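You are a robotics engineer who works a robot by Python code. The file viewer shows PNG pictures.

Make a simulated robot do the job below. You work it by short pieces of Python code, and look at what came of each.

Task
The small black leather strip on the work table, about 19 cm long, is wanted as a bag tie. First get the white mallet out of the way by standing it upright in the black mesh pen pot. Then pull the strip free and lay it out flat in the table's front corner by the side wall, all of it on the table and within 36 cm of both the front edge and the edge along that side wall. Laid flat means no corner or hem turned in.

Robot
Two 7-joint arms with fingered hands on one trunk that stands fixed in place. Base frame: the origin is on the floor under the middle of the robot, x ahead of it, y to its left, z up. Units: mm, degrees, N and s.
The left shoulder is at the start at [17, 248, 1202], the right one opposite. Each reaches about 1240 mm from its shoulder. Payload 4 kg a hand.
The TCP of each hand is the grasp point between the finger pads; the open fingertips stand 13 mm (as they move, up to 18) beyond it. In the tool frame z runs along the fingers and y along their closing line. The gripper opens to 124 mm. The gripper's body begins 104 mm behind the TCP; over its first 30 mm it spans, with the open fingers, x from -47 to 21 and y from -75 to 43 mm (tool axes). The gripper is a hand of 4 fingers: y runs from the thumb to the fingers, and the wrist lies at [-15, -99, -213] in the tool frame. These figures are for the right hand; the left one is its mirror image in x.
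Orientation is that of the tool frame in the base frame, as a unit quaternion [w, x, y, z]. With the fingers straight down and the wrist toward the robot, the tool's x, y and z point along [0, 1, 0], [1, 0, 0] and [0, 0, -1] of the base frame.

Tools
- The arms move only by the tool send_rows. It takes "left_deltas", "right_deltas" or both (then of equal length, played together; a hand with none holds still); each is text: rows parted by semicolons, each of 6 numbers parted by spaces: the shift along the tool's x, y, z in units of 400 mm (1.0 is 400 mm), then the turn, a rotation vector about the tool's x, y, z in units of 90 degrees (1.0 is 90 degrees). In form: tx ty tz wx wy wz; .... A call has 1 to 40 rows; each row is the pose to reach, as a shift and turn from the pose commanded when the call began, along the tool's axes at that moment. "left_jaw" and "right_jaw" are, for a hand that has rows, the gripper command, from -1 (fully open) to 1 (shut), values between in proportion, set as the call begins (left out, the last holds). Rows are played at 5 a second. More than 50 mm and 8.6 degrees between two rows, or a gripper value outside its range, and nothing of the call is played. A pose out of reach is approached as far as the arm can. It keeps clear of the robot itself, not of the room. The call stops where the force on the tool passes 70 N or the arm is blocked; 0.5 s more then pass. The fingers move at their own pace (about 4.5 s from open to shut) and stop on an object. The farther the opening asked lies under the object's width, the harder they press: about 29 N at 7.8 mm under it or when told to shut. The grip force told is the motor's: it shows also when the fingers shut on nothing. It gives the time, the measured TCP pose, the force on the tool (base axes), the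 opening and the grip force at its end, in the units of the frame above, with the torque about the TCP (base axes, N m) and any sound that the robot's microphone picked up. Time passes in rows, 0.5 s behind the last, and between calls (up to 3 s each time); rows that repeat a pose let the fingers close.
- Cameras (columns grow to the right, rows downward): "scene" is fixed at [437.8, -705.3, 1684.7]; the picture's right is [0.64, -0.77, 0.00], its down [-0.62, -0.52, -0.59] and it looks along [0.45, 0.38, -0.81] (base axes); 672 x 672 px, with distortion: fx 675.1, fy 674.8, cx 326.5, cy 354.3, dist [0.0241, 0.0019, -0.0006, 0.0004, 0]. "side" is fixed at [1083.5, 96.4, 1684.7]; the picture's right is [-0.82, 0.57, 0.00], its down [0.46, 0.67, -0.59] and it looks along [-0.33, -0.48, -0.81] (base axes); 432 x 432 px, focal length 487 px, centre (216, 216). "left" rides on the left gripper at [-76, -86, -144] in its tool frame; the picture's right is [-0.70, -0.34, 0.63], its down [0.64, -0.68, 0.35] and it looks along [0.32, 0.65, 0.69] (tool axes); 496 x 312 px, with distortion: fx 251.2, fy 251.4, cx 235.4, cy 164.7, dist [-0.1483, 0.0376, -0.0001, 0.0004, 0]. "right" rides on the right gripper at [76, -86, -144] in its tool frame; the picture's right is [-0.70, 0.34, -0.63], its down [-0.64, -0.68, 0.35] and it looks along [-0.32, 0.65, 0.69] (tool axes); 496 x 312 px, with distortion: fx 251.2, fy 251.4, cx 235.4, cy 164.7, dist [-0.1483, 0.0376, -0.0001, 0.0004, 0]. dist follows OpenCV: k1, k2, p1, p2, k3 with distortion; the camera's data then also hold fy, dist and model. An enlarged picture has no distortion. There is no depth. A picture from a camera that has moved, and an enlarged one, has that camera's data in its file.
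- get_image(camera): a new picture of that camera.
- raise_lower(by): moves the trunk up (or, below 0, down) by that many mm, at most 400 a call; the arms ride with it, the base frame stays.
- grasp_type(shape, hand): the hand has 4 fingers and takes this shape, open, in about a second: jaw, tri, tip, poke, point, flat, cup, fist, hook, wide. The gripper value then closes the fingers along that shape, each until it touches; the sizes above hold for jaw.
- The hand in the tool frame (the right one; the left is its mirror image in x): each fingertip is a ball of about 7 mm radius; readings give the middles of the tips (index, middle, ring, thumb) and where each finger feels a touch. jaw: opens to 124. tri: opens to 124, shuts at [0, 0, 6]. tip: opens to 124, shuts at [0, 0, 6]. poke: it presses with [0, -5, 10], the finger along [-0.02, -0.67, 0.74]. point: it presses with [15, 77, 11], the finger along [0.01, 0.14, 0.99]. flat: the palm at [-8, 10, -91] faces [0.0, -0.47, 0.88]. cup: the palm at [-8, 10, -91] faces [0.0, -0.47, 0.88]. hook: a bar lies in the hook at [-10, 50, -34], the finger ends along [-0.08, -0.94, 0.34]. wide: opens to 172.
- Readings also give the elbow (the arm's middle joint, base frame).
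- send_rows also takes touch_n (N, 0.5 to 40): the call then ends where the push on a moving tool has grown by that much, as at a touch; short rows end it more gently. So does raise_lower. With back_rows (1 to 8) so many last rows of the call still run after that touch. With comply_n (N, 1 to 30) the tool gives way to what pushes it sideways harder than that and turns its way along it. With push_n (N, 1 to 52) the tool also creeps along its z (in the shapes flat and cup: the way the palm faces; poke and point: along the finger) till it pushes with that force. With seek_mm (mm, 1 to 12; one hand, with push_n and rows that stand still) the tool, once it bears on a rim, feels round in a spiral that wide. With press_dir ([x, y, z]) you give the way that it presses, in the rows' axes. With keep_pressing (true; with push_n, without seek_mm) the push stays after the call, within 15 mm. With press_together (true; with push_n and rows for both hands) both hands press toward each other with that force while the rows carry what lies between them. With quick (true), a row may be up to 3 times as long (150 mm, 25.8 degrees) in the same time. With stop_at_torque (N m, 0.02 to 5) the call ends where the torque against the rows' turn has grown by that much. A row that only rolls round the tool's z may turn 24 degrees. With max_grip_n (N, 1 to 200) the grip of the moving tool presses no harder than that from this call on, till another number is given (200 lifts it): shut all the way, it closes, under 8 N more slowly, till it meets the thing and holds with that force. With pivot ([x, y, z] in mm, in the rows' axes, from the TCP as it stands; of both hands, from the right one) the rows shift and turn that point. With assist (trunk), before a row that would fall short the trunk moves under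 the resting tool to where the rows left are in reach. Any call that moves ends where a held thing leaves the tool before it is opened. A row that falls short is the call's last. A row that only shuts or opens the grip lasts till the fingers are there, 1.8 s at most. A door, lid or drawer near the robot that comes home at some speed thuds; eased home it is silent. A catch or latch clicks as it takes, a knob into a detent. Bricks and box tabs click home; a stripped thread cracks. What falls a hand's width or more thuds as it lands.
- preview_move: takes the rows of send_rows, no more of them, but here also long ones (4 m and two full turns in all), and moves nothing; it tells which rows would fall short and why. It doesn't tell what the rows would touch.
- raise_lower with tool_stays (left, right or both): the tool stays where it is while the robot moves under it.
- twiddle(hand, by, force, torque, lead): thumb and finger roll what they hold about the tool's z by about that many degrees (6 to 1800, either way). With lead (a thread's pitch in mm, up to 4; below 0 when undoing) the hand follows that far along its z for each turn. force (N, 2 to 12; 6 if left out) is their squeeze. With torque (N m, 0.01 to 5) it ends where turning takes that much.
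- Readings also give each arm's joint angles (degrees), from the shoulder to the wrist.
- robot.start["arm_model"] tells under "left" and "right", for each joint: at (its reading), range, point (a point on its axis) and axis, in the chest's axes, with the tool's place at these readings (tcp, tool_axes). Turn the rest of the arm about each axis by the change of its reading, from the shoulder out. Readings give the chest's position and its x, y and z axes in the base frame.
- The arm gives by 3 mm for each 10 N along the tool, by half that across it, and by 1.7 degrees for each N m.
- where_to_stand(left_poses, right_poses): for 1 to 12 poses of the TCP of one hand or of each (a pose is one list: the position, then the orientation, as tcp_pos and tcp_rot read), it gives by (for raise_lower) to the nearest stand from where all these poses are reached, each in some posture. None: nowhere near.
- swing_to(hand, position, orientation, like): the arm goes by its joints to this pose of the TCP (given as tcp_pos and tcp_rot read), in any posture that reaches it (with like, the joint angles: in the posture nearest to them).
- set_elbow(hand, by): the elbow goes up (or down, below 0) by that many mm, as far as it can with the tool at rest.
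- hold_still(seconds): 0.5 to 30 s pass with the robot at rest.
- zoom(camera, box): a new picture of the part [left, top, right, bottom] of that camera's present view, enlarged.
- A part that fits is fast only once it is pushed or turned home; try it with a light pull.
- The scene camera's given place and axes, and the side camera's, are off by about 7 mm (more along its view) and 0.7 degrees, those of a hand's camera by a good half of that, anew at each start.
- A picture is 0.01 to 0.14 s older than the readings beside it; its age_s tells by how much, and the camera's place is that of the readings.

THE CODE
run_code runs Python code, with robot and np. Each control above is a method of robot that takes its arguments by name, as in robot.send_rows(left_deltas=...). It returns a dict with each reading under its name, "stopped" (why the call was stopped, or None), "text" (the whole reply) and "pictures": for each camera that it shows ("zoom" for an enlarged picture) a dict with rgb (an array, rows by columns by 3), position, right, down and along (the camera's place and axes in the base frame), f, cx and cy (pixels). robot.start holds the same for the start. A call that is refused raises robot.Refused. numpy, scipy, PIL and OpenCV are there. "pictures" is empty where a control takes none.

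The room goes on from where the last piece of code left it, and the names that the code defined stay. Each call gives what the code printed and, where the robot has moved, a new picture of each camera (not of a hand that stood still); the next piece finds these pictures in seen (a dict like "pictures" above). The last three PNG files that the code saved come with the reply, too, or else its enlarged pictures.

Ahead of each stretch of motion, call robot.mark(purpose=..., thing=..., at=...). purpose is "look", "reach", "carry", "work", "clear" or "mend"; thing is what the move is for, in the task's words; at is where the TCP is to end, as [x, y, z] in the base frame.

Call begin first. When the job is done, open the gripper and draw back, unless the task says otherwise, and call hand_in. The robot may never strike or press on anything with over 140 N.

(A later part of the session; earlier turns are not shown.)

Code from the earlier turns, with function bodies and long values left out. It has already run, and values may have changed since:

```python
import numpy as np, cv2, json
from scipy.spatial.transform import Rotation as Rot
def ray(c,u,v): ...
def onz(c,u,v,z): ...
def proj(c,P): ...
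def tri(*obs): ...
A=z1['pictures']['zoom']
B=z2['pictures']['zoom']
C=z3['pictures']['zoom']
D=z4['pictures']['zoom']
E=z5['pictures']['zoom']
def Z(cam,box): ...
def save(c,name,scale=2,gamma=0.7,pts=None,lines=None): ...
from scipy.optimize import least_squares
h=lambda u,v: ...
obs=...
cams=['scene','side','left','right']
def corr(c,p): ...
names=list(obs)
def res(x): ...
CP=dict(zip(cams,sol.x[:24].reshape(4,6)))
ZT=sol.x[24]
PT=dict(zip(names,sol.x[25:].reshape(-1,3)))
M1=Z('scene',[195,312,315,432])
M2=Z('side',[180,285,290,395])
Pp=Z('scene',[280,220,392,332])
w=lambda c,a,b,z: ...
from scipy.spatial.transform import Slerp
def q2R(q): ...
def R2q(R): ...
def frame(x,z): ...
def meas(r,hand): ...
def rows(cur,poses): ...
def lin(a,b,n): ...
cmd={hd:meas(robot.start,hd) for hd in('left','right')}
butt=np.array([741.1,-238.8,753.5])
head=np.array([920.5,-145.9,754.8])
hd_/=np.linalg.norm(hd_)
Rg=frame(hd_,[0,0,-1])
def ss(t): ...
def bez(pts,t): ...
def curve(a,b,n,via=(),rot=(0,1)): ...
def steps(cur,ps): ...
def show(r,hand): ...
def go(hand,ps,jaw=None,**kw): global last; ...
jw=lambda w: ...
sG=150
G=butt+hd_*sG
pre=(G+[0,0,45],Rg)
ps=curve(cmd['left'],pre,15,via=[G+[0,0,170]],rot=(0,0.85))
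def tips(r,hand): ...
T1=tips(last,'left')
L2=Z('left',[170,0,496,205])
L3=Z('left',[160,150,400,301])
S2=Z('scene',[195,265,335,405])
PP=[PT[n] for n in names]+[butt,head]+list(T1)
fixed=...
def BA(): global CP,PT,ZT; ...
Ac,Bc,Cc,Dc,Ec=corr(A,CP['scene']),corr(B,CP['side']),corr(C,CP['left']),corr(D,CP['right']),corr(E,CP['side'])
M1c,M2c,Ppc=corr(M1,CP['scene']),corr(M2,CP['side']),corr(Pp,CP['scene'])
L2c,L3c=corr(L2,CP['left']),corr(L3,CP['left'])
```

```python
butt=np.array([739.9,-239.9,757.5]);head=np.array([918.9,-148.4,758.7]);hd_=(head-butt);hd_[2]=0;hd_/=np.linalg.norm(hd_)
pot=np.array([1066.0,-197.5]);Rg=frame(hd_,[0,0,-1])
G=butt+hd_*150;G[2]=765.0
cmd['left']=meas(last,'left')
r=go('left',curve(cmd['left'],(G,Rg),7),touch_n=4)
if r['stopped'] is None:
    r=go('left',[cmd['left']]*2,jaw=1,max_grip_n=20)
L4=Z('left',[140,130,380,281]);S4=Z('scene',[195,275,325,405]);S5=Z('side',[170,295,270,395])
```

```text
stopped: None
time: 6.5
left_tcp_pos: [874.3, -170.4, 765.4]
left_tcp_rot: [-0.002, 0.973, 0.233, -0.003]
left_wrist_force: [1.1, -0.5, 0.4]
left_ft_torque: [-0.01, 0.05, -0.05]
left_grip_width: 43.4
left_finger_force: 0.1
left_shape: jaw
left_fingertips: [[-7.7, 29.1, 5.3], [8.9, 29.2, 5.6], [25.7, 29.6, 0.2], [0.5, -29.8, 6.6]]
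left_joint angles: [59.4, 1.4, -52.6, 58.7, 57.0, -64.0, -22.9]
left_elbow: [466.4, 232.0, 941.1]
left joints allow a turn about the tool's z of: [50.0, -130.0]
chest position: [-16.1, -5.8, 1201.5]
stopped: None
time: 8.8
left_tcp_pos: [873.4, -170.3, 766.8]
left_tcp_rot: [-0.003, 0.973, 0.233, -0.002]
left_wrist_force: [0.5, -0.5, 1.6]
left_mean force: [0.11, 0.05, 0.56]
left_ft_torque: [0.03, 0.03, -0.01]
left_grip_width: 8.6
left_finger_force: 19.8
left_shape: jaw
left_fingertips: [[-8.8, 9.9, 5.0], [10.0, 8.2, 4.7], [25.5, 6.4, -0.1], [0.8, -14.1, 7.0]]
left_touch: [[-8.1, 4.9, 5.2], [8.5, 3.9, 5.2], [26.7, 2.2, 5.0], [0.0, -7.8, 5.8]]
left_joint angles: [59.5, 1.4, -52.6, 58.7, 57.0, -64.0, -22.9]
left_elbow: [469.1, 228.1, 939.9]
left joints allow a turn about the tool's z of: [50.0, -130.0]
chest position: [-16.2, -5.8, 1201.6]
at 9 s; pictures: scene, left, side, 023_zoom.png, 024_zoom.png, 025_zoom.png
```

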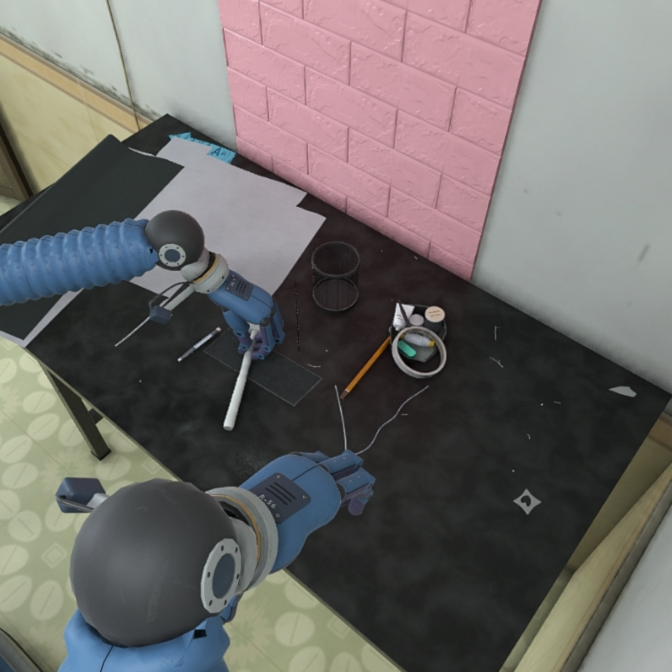

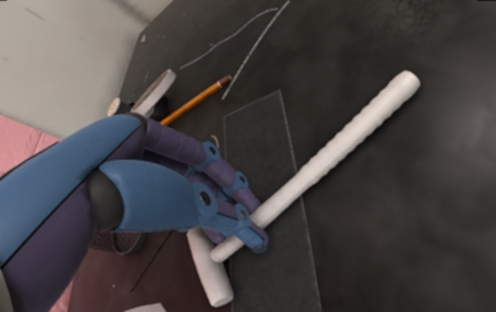

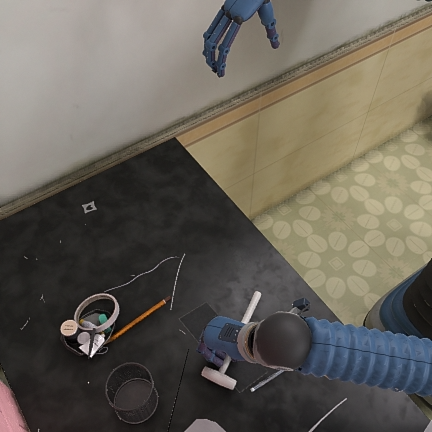

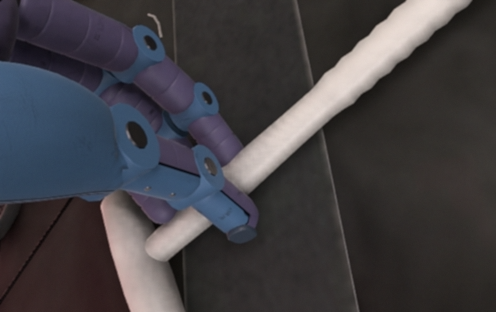

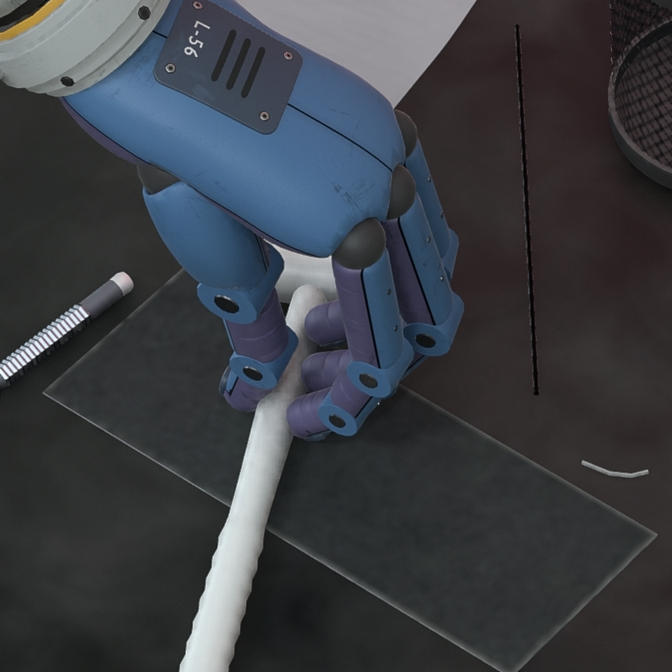

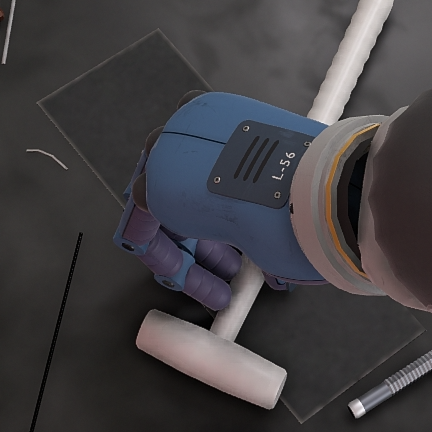

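```python
def cc(name,c=None): return corr(seen[name] if c is None else c,CP[name])
b1,e=tri((cc('scene'),228.5,428),(cc('side'),257.5,292.5),(cc('left'),411,78));print(b1,e)
hm=(onz(cc('side',S5),146,329,759)+onz(cc('side',S5),279,390,759))/2;print(hm)
p,R=meas(last,'left');bT=R.inv().apply(b1-p);hT=R.inv().apply(hm-p);print(bT,hT)
axT=(hT-bT)/np.linalg.norm(hT-bT)
def Rfor(axw):
    R0=frame([0,0,1],hd_);a=R0.apply(axT);axw=np.array(axw,float)/np.linalg.norm(axw)
    v=np.cross(a,axw);return Rot.from_rotvec(v/np.linalg.norm(v)*np.arcsin(np.linalg.norm(v)))*R0
lean=np.radians(9);axw=np.array([0,0,np.cos(lean)])+hd_*np.sin(lean)
Ru=Rfor(axw)
bw=np.r_[pot,872]+hd_*2
hover=(bw-Ru.apply(bT),Ru);print(hover[0])
ps=curve(cmd['left'],hover,22,via=[G+[0,0,170],hover[0]-hd_*110+[0,0,25]],rot=(0.14,0.95))
print(steps(cmd['left'],ps))
for p,R in ps:
    b=p+R.apply(bT);print(p,b,round(np.linalg.norm(b[:2]-pot)),p+R.apply([-76,-86,-144]))
pv=robot.preview_move(left_deltas=rows(cmd['left'],ps));print(pv['text'])
ok=all(((p+R.apply(bT))[2]>866) or np.linalg.norm((p+R.apply(bT))[:2]-pot)>75 for p,R in ps) and min((p+R.apply(bT))[2] for p,R in ps)>754 and 'every row is in reach' in pv['text']
print(ok)
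if ok:
    robot.mark(purpose='carry',thing='white mallet',at=[float(v) for v in hover[0]+hd_*10-[0,0,120]])
    r=go('left',ps)
```

```text
[ 744.1 -245.4  757.5] [0.2, 0.5, 0.4]
[ 915.4 -142.6  759. ]
[-149.2    8.5    9.7] [50.  -5.6  7.7]
[1082.3 -191.4 1021. ]
(np.float64(26.843304323480087), np.float64(6.751685331242998))
[ 873.5 -171.6  768.1] [ 744.5 -247.1  758.4] 325 [ 766.7 -129.7  912.1]
[ 873.6 -171.7  776.8] [ 744.6 -247.2  767.1] 325 [ 766.8 -129.8  920.8]
[ 874.3 -172.1  790.4] [ 745.3 -247.6  780.7] 325 [ 767.5 -130.2  934.4]
[ 875.9 -173.1  808.1] [ 746.9 -248.4  796.8] 323 [ 767.7 -131.8  951.3]
[ 878.9 -174.8  828.8] [ 750.3 -249.7  812.4] 320 [ 766.5 -135.7  969.4]
[ 883.8 -177.5  851.7] [ 756.  -251.5  827.1] 315 [ 764.8 -141.8  987.7]
[ 890.8 -181.   875.8] [ 764.7 -253.6  840.5] 307 [ 763.4 -149.7 1005.1]
[ 900.1 -185.4  900.2] [ 776.9 -255.7  852.2] 295 [ 763.3 -158.8 1020.4]
[ 911.8 -190.3  923.9] [ 793.1 -257.4  861.9] 279 [ 765.  -168.7 1032.9]
[ 925.6 -195.5  946.1] [ 813.1 -258.4  869.7] 260 [ 769.1 -178.5 1041.6]
[ 941.2 -200.3  966.1] [ 836.8 -258.   875.5] 237 [ 775.9 -187.4 1046.3]
[ 958.1 -204.5  983.5] [ 863.5 -256.1  879.4] 211 [ 785.5 -194.8 1046.9]
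[ 975.9 -207.6  997.7] [ 892.4 -252.5  881.8] 182 [ 797.7 -200.  1043.6]
[ 993.9 -209.2 1008.8] [ 922.3 -247.   882.7] 152 [ 812.  -202.9 1036.9]
[1011.5 -209.4 1016.6] [ 952.2 -240.   882.5] 122 [ 827.8 -203.2 1027.7]
[1028.1 -208.  1021.5] [ 980.7 -231.8  881.5] 92 [ 844.2 -201.1 1016.9]
[1043.3 -205.4 1024. ] [1006.7 -223.   879.8] 65 [ 860.3 -197.3 1005.5]
[1056.5 -201.9 1024.5] [1029.1 -214.3  877.7] 41 [ 875.  -192.4  994.7]
[1067.3 -198.2 1023.7] [1047.  -206.5  875.6] 21 [ 887.5 -187.3  985.5]
[1075.5 -194.8 1022.5] [1059.6 -200.6  873.7] 7 [ 896.9 -182.9  979.1]
[1080.5 -192.3 1021.4] [1066.  -197.5  872.4] 0 [ 902.4 -180.2  976.5]
[1082.3 -191.4 1021. ] [1067.8 -196.6  872. ] 2 [ 904.2 -179.3  976. ]
every row is in reach
left fingertips at the last pose, as now bent (base frame): [[1089.0, -198.0, 1012.0], [1092.0, -197.0, 1030.0], [1090.0, -197.0, 1047.0], [1083.0, -176.0, 1022.0]]
True
stopped: None
time: 13.7
left_tcp_pos: [1082.5, -192.3, 1020.3]
left_tcp_rot: [-0.175, 0.748, 0.148, 0.623]
left_wrist_force: [-0.1, -0.1, -1.1]
left_ft_torque: [0.01, 0.01, -0.02]
left_grip_width: 8.6
left_finger_force: 20.3
left_shape: jaw
left_fingertips: [[-8.8, 9.9, 5.0], [8.2, 7.6, 5.6], [26.2, 4.9, -0.1], [0.2, -14.1, 7.2]]
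left_touch: [[-9.4, 4.7, 5.8], [7.9, 3.8, 6.3], [26.7, 1.8, 5.9], [0.2, -8.7, 5.9]]
left_joint angles: [83.6, -5.6, -89.1, 46.2, 2.5, -41.2, -1.9]
left_elbow: [526.9, 160.4, 1127.1]
left joints allow a turn about the tool's z of: [50.0, -70.0]
chest position: [-16.4, -5.2, 1201.7]
at 14 s; pictures: scene, left, side
```

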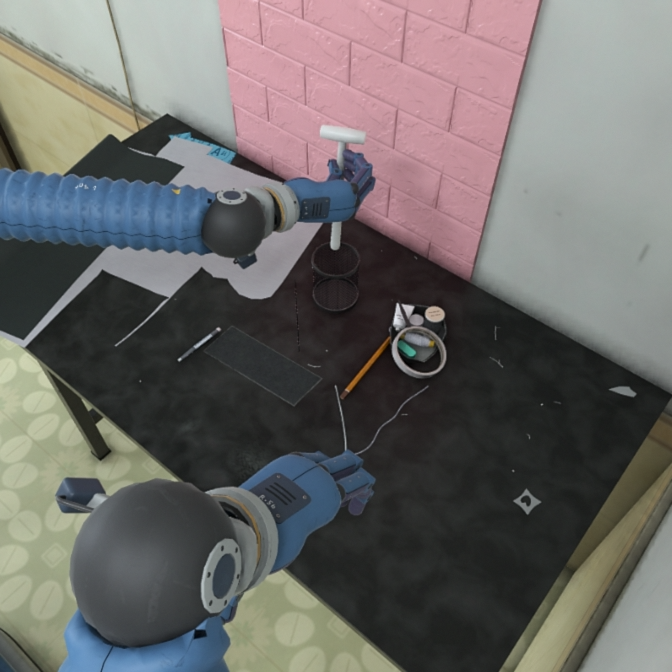

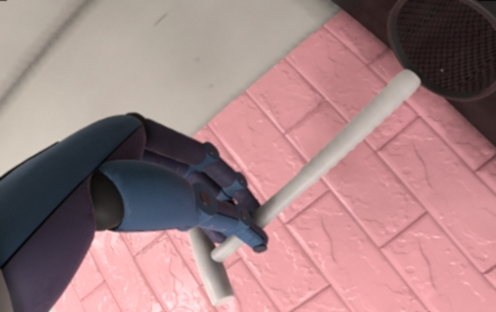

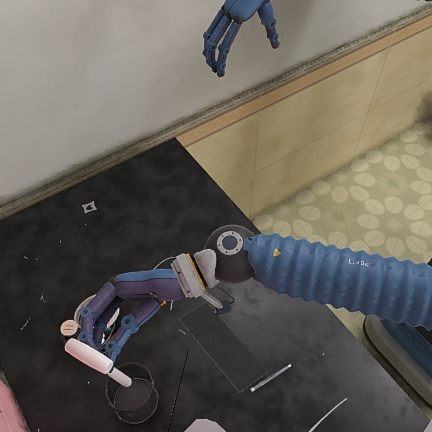

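```python
p,R=meas(last,'left');bw=p+R.apply(bT);hw=p+R.apply(hT);print(bw,hw)
circ=lambda c,rad,z:[[c[0]+rad*np.cos(a),c[1]+rad*np.sin(a),z] for a in np.linspace(0,2*np.pi,40)]
Ls=[[bw,hw],circ(pot,41,843),circ(pot,37.5,845)]
a=cc('scene',Z('scene',[240,115,440,315]));b=cc('side',Z('side',[55,320,167,432]));c=cc('left',Z('left',[300,0,496,124]))
save(a,'a.png',1.5,lines=Ls);save(b,'b.png',2,lines=Ls);save(c,'c.png',2,lines=Ls)
```

```text
[1067.8 -196.1  871.3] [1095.8 -183.7 1068.7]
at 14 s; pictures: a.png, b.png, c.png
```

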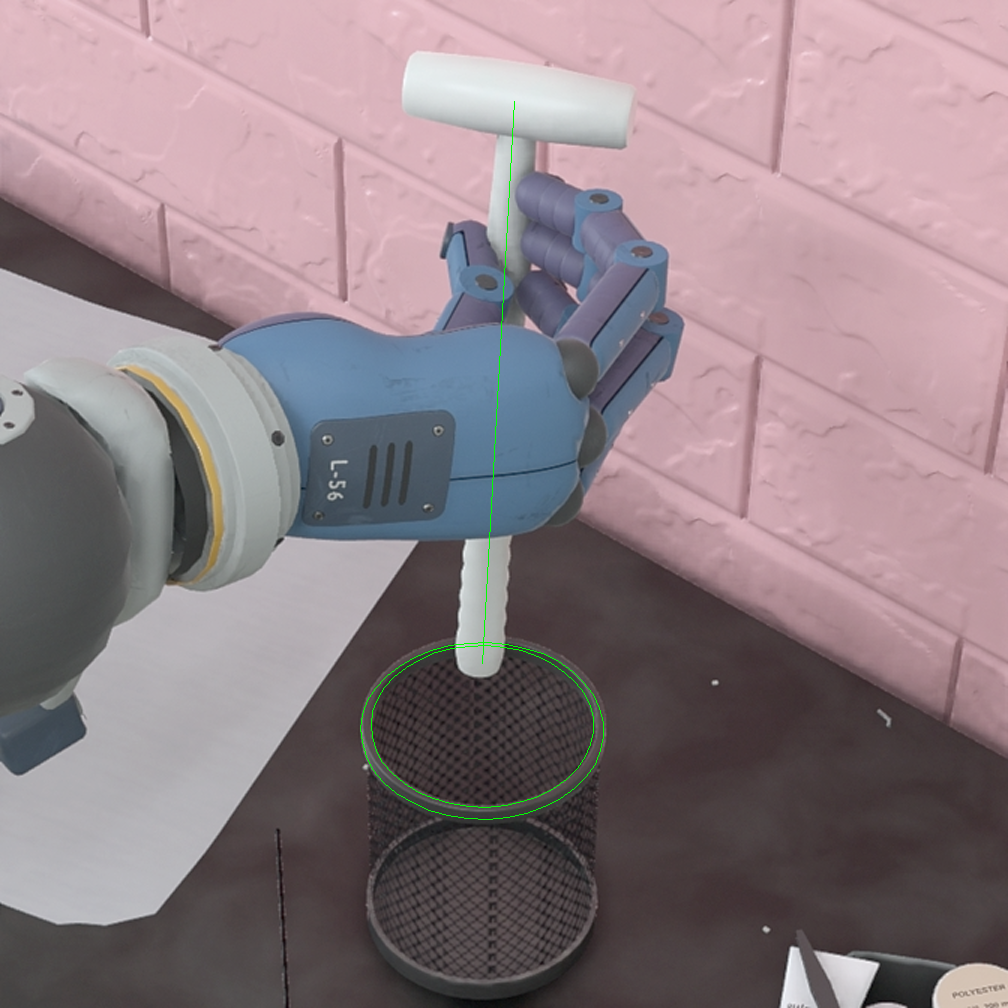

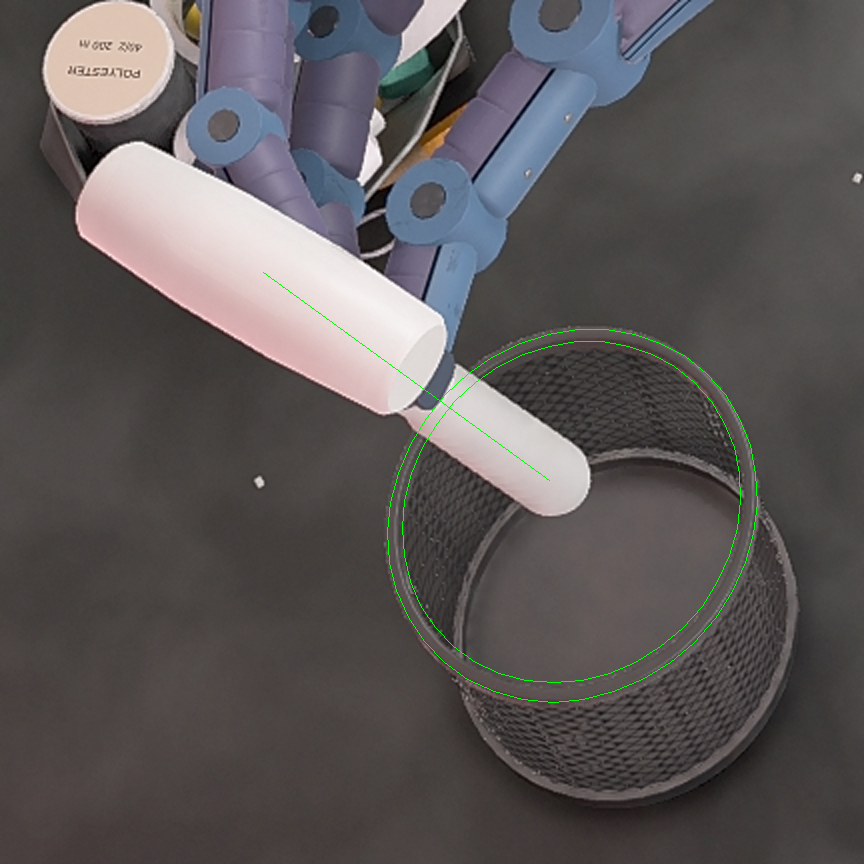

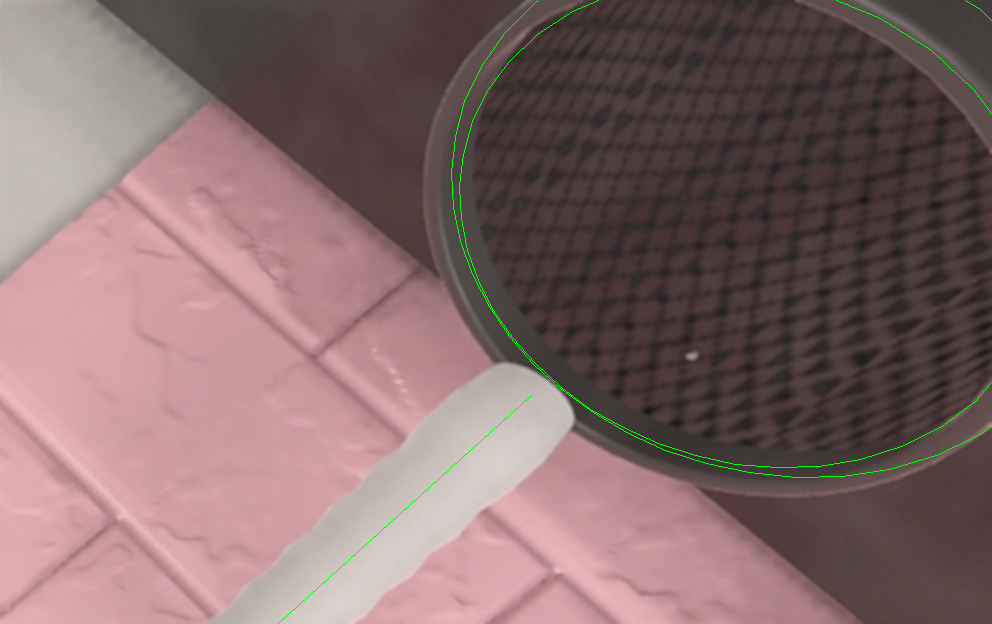

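```python
p0=cmd['left'][0].copy()
p1=p0+hd_*10.5-[0,0,108]
r=go('left',curve(cmd['left'],(p1,Ru),7))
r=go('left',lin(cmd['left'],(p1-[0,0,17],Ru),7),touch_n=2)
p,R=meas(last,'left');bw=p+R.apply(bT);hw=p+R.apply(hT);print(bw,hw)
Ls=[[bw,hw],circ(pot,41,844)]
a=cc('scene',Z('scene',[250,150,420,320]));b=cc('side',Z('side',[65,320,177,432]));c=cc('left',Z('left',[170,0,496,205]))
save(a,'a.png',1,lines=Ls);save(b,'b.png',1.5,lines=Ls);save(c,'c.png',2,lines=Ls)
```

```text
stopped: None
time: 15.6
left_tcp_pos: [1092.3, -187.2, 914.4]
left_tcp_rot: [-0.175, 0.748, 0.148, 0.623]
left_wrist_force: [-0.2, -0.6, -0.3]
left_ft_torque: [0.02, -0.03, 0.0]
left_grip_width: 7.5
left_finger_force: 20.0
left_shape: jaw
left_fingertips: [[-6.7, 9.0, 4.2], [8.4, 7.4, 4.7], [26.2, 4.9, -0.1], [0.8, -12.8, 7.3]]
left_touch: [[-6.8, 5.1, 5.6], [7.9, 4.0, 6.7], [24.6, 1.0, 3.3], [0.3, -8.2, 4.9]]
left_joint angles: [77.3, -9.5, -90.7, 35.7, -8.0, -34.9, 7.1]
left_elbow: [508.1, 127.9, 1075.1]
left joints allow a turn about the tool's z of: [40.0, -40.0]
chest position: [-16.5, -5.3, 1201.8]
stopped: stopped in row 6 (left hand): the force on the tool changed by as much as was asked; the commanded pose now lies on the row's line, as far along as the tool got
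time: 17.3
left_tcp_pos: [1092.7, -187.2, 904.0]
left_tcp_rot: [-0.173, 0.749, 0.149, 0.623]
left_wrist_force: [-0.3, 0.5, 0.0]
left_ft_torque: [0.01, -0.02, -0.01]
left_grip_width: 6.3
left_finger_force: 19.8
left_shape: jaw
left_fingertips: [[-8.2, 9.0, 5.1], [8.4, 7.4, 4.7], [26.4, 6.9, 0.8], [0.9, -13.3, 7.2]]
left_touch: [[-9.3, 4.7, 7.3], [8.2, 3.5, 5.7], [26.1, 0.7, 4.3], [-0.3, -8.2, 5.0]]
left_joint angles: [76.7, -10.0, -90.6, 34.5, -9.3, -34.2, 8.0]
left_elbow: [504.1, 122.0, 1066.4]
left joints allow a turn about the tool's z of: [30.0, -40.0]
chest position: [-16.5, -5.3, 1201.7]
stopped in row 6 (left hand): the force on the tool changed by as much as was asked; the commanded pose now lies on the row's line, as far along as the tool got
[1078.  -191.6  755. ] [1106.1 -178.4  952.4]
at 17 s; pictures: scene, left, side, a.png, b.png, c.png
```

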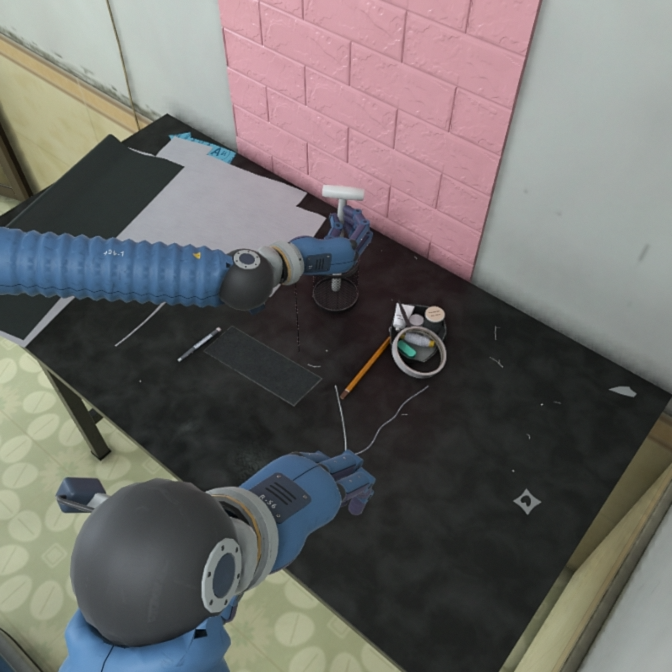

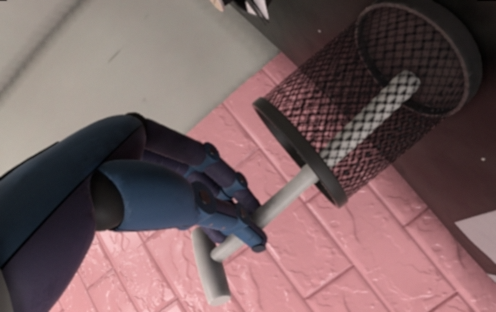

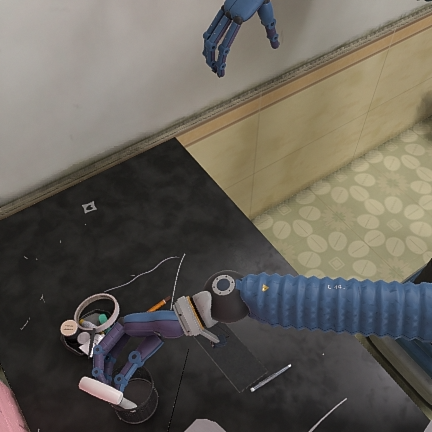

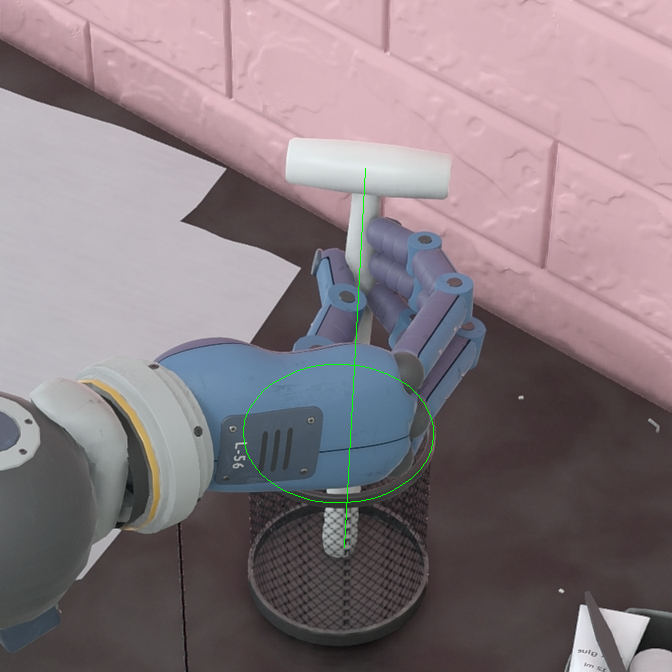

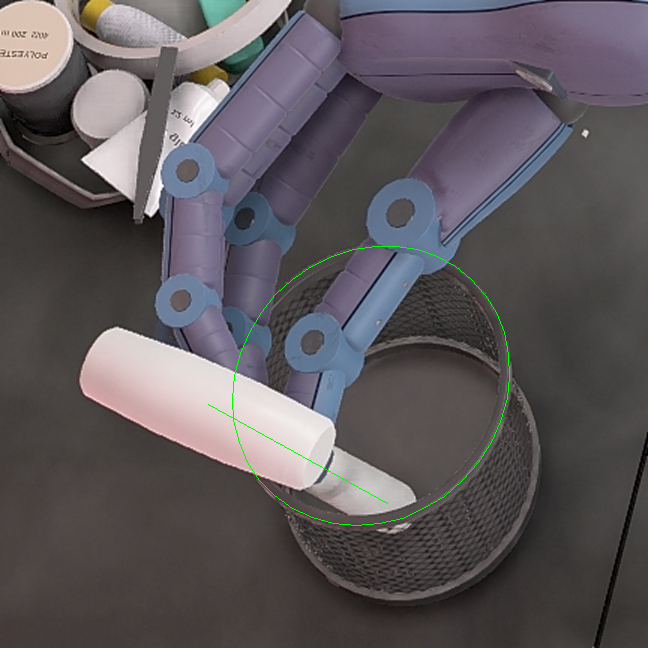

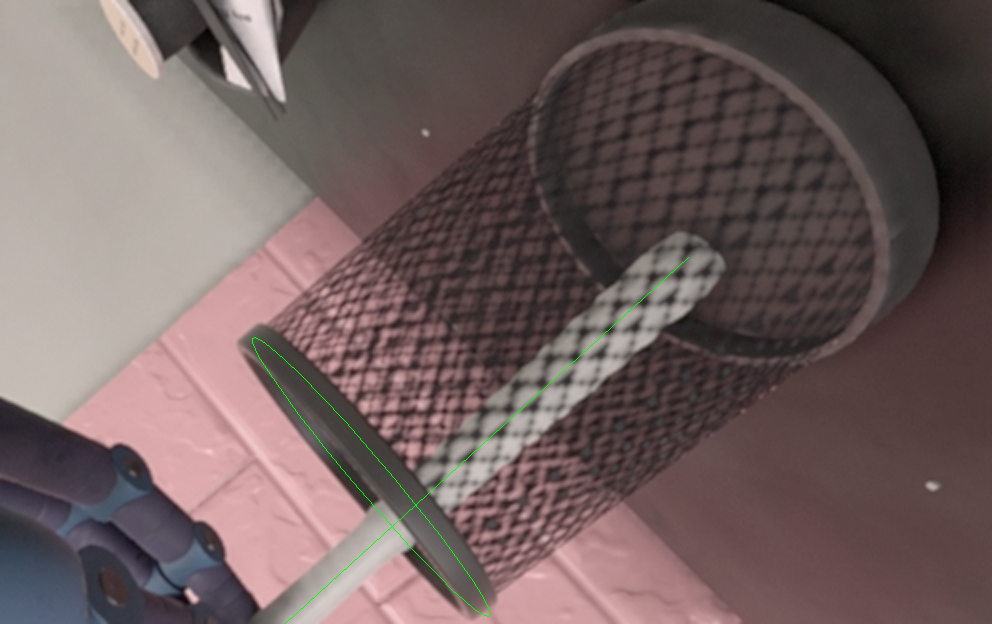

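```python
home_l=np.array([760.,40.,1020.])
robot.mark(purpose='clear',thing='white mallet',at=[float(v) for v in home_l])
r=go('left',[cmd['left']],jaw=jw(60))
a=cc('scene',Z('scene',[250,150,420,320]));b=cc('side',Z('side',[65,320,177,432]))
save(a,'a.png',1,lines=Ls);save(b,'b.png',1.5,lines=Ls)
```

```text
stopped: None
time: 20.0
left_tcp_pos: [1091.9, -186.6, 905.2]
left_tcp_rot: [-0.173, 0.749, 0.149, 0.623]
left_wrist_force: [0.1, -0.1, -0.8]
left_mean force: [0.02, 0.0, -0.19]
left_ft_torque: [-0.01, 0.01, -0.01]
left_grip_width: 58.9
left_finger_force: 0.1
left_shape: jaw
left_fingertips: [[-7.8, 35.7, 4.8], [8.9, 35.2, 4.9], [25.7, 37.8, 0.3], [0.0, -37.9, 5.6]]
left_joint angles: [76.7, -9.8, -90.6, 34.8, -9.2, -34.3, 7.9]
left_elbow: [504.1, 119.5, 1068.2]
left joints allow a turn about the tool's z of: [40.0, -40.0]
chest position: [-16.5, -5.3, 1201.8]
at 20 s; pictures: scene, left, side, a.png, b.png
```

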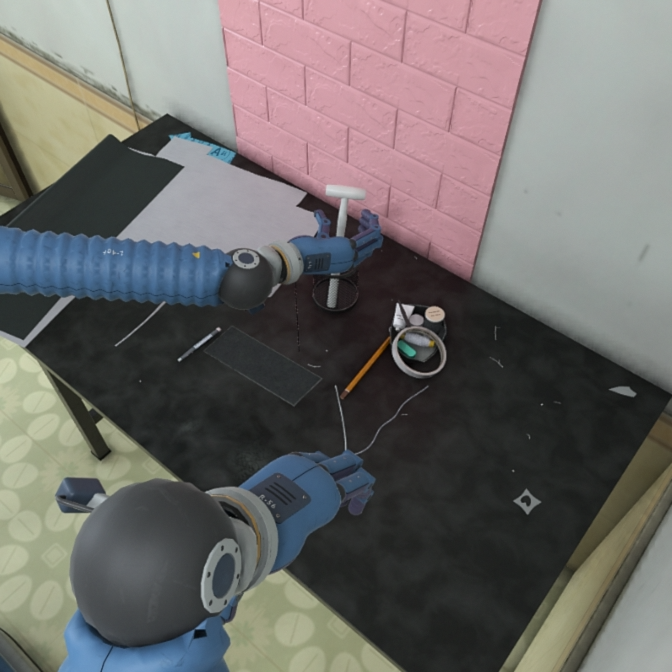

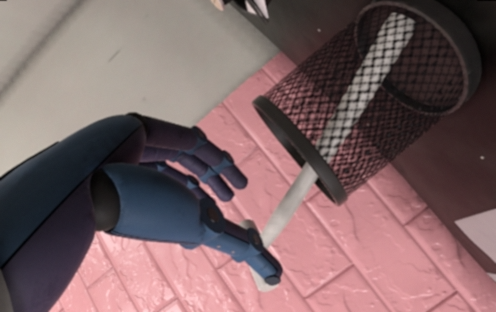

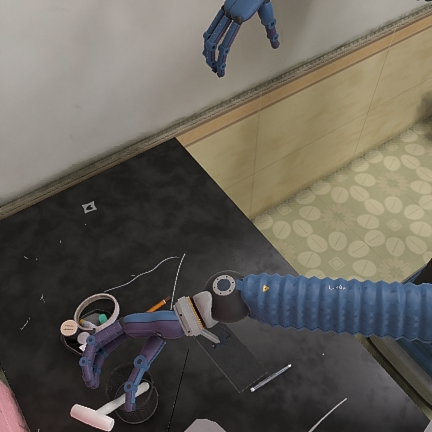

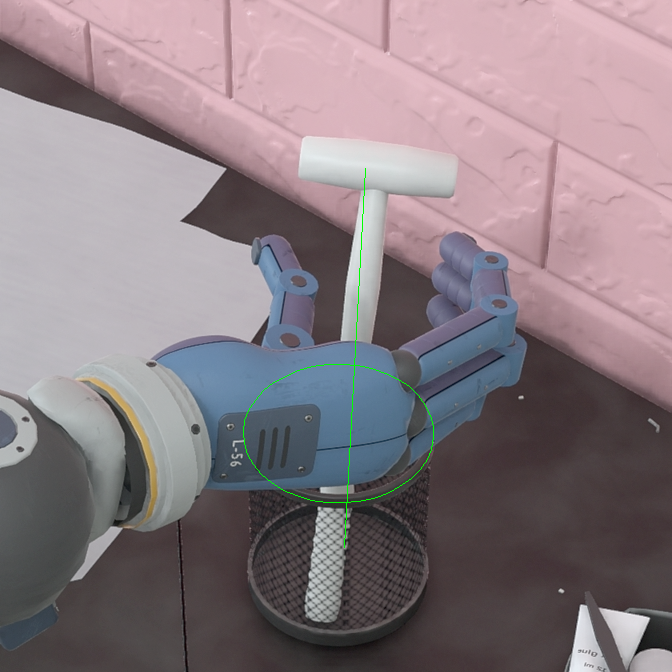

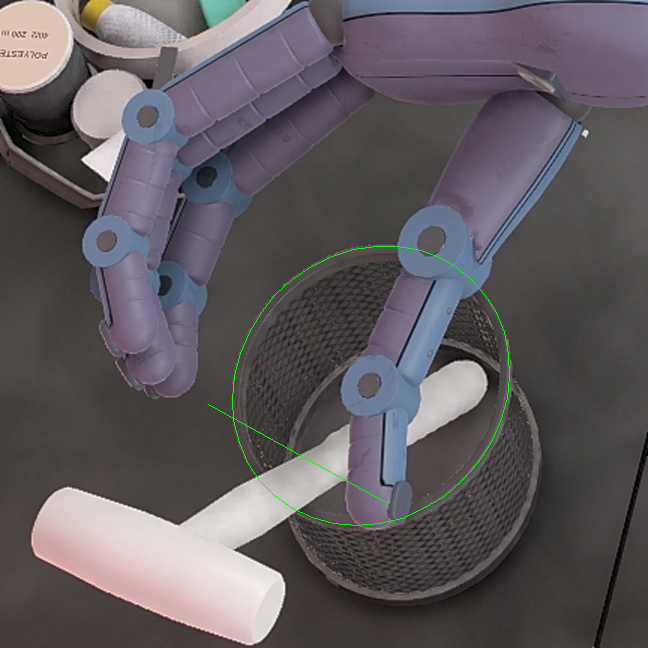

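```python
h15=lambda u,v:((u+0.5)/1.5-0.5,(v+0.5)/1.5-0.5)
cl=cc('left')
b2,e=tri((a,320,612),(b,*h15(474,380)),(cl,402,18));print(b2,e)
h2,e=tri((a,379,167),(b,*h15(157,566)));print(h2,e)
d=h2-b2;print(np.linalg.norm(d),np.degrees(np.arccos(d[2]/np.linalg.norm(d))),np.degrees(np.arctan2(d[1],d[0])),b2[:2]-pot,np.linalg.norm(b2[:2]-pot))
rimp=b2+d*(846-b2[2])/d[2];print(rimp,np.linalg.norm(rimp[:2]-pot))
c=cc('left',Z('left',[180,0,496,312]));save(c,'c.png',2.5,lines=[[b2,h2],circ(pot,41,844)])
print([k for k in last.keys()])
```

```text
[1036.4 -210.7  759.4] [1.4, 2.3, 2.2]
[1137.1 -160.3  922.1] [0.7, 0.7]
197.83110335226345 34.704754818874626 26.594650191914432 [-29.6 -13.2] 32.42726940364075
[1090.  -183.9  846. ] 27.59078807473695
['stopped', 'text', 'time', 'left_tcp_pos', 'left_tcp_rot', 'left_wrist_force', 'left_mean force', 'left_ft_torque', 'left_grip_width', 'left_finger_force', 'left_shape', 'left_fingertips', 'left_joint angles', 'left_elbow', 'right_tcp_pos', 'right_tcp_rot', 'right_wrist_force', 'right_mean force', 'right_ft_torque', 'right_grip_width', 'right_finger_force', 'right_shape', 'right_fingertips', 'right_joint angles', 'right_elbow', "left joints allow a turn about the tool's z of", 'trunk travel left (down, up)', 'chest position', 'chest axes', 'pictures']
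at 20 s; pictures: c.png
```

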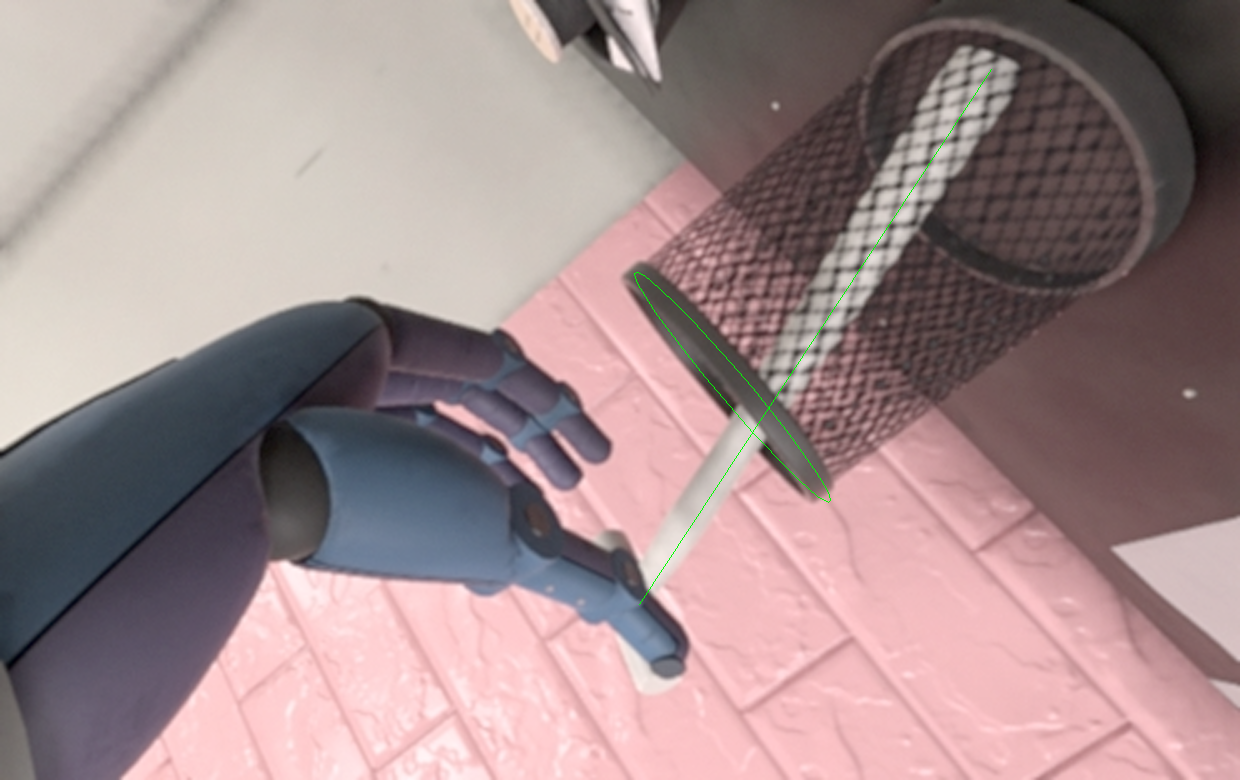

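```python
ax=d/np.linalg.norm(d)
for yaw in (0,-12,-22):
    Rr=Rot.from_rotvec(ax*np.radians(yaw))*frame(ax,hd_)
    Pg=h2-ax*46-Rr.apply([0,0,5.0])
    ps=curve(cmd['left'],(Pg,Rr),8,via=[Pg-Rr.apply([0,0,22])],rot=(0,0.85))
    print(yaw,Pg,steps(cmd['left'],ps),robot.preview_move(left_deltas=rows(cmd['left'],ps))['text'])
    print(np.linalg.norm(Pg+Rr.apply([15,-99,-213])-[17,248,1202]))
print(np.linalg.norm(cmd['left'][0]+cmd['left'][1].apply([15,-99,-213])-[17,248,1202]))
```

```text
0 [1109.2 -174.3  884.3] (np.float64(5.490942404489316), np.float64(2.251401176312767)) every row is in reach
left fingertips at the last pose, as now bent (base frame): [[1129.0, -204.0, 876.0], [1129.0, -204.0, 893.0], [1126.0, -208.0, 910.0], [1096.0, -137.0, 884.0]]
1006.3168135582771
-12 [1108.9 -173.5  884.2] (np.float64(5.451779119134478), np.float64(3.7260469698183822)) every row is in reach
left fingertips at the last pose, as now bent (base frame): [[1124.0, -207.0, 880.0], [1123.0, -205.0, 897.0], [1118.0, -206.0, 914.0], [1103.0, -135.0, 880.0]]
994.3881255701468
-22 [1108.8 -172.8  884.1] (np.float64(5.789149113747607), np.float64(5.633300741094461)) every row is in reach
left fingertips at the last pose, as now bent (base frame): [[1119.0, -208.0, 884.0], [1118.0, -205.0, 900.0], [1112.0, -204.0, 917.0], [1108.0, -135.0, 876.0]]
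992.8802372292365
985.2356392374984
at 20 s; pictures: scene, side
```

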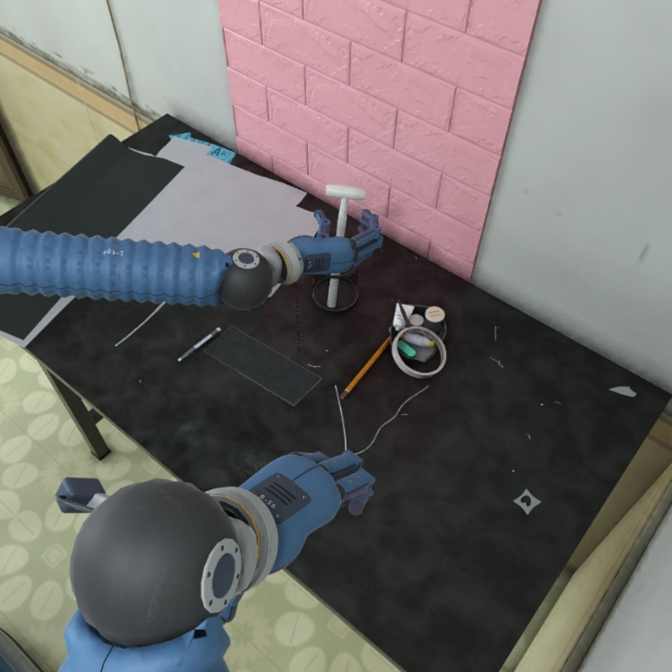

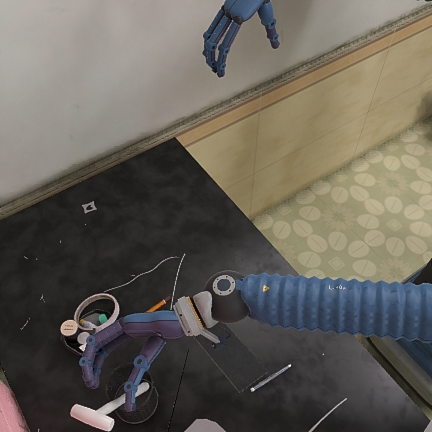

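```python
Rr=Rot.from_rotvec(ax*np.radians(-10))*frame(ax,hd_)
Pg=h2-ax*46-Rr.apply([0,-0.5,5.0])
robot.mark(purpose='mend',thing='white mallet',at=[float(v) for v in Pg])
r=robot.grasp_type(shape='tri',hand='left');last=r;show(r,'left')
ps=curve(cmd['left'],(Pg,Rr),12,via=[Pg-Rr.apply([0,0,22])],rot=(0,0.85))
r=go('left',ps,jaw=jw(32),max_grip_n=8)
print(Pg,R2q(Rr))
a=cc('scene',Z('scene',[280,160,410,290]));b=cc('side',Z('side',[65,320,177,432]));c=cc('left',Z('left',[150,130,390,281]))
T=tips(last,'left')
save(a,'a.png',1,lines=[[b2,h2]],pts=T);save(b,'b.png',1.5,lines=[[b2,h2]],pts=T);save(c,'c.png',2,lines=[[b2,h2]],pts=T)
p,R=meas(last,'left');print(R.inv().apply(b2-p),R.inv().apply(h2-p))
```

```text
time: 20.9
left_tcp_pos: [1091.9, -186.7, 905.3]
left_tcp_rot: [-0.173, 0.749, 0.149, 0.623]
left_wrist_force: [0.0, 0.1, -0.4]
left_ft_torque: [0.01, -0.01, -0.01]
left_grip_width: 106.9
left_finger_force: 0.1
left_shape: tri
left_fingertips: [[-8.8, 68.9, 4.8], [8.2, 69.0, 5.3], [24.7, -9.7, -61.2], [-1.3, -66.9, 2.3]]
left_joint angles: [76.7, -9.8, -90.6, 34.8, -9.2, -34.3, 7.9]
left_elbow: [504.1, 119.5, 1068.2]
chest position: [-16.6, -5.3, 1201.8]
stopped: None
time: 24.3
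left_tcp_pos: [1108.1, -173.6, 882.9]
left_tcp_rot: [-0.083, 0.689, 0.151, 0.704]
left_wrist_force: [-0.5, 0.4, -1.0]
left_ft_torque: [-0.01, -0.03, 0.02]
left_grip_width: 32.4
left_finger_force: 0.1
left_shape: tri
left_fingertips: [[-8.7, 22.6, 5.0], [9.3, 24.2, 4.7], [23.5, -10.5, -66.0], [0.6, -24.2, 6.8]]
left_joint angles: [73.2, -9.8, -94.0, 28.4, -49.6, -30.1, 48.1]
left_elbow: [495.2, 123.1, 1036.7]
left joints allow a turn about the tool's z of: [50.0, -10.0]
chest position: [-16.6, -5.2, 1201.8]
[1109.1 -174.1  884.3] [-0.0834973935906726, 0.6892096322135601, 0.14781445999862494, 0.7043927551749297]
[-123.6   -0.5  -80.5] [39.1  0.8 32. ]
at 24 s; pictures: scene, left, side, a.png, b.png, c.png
```

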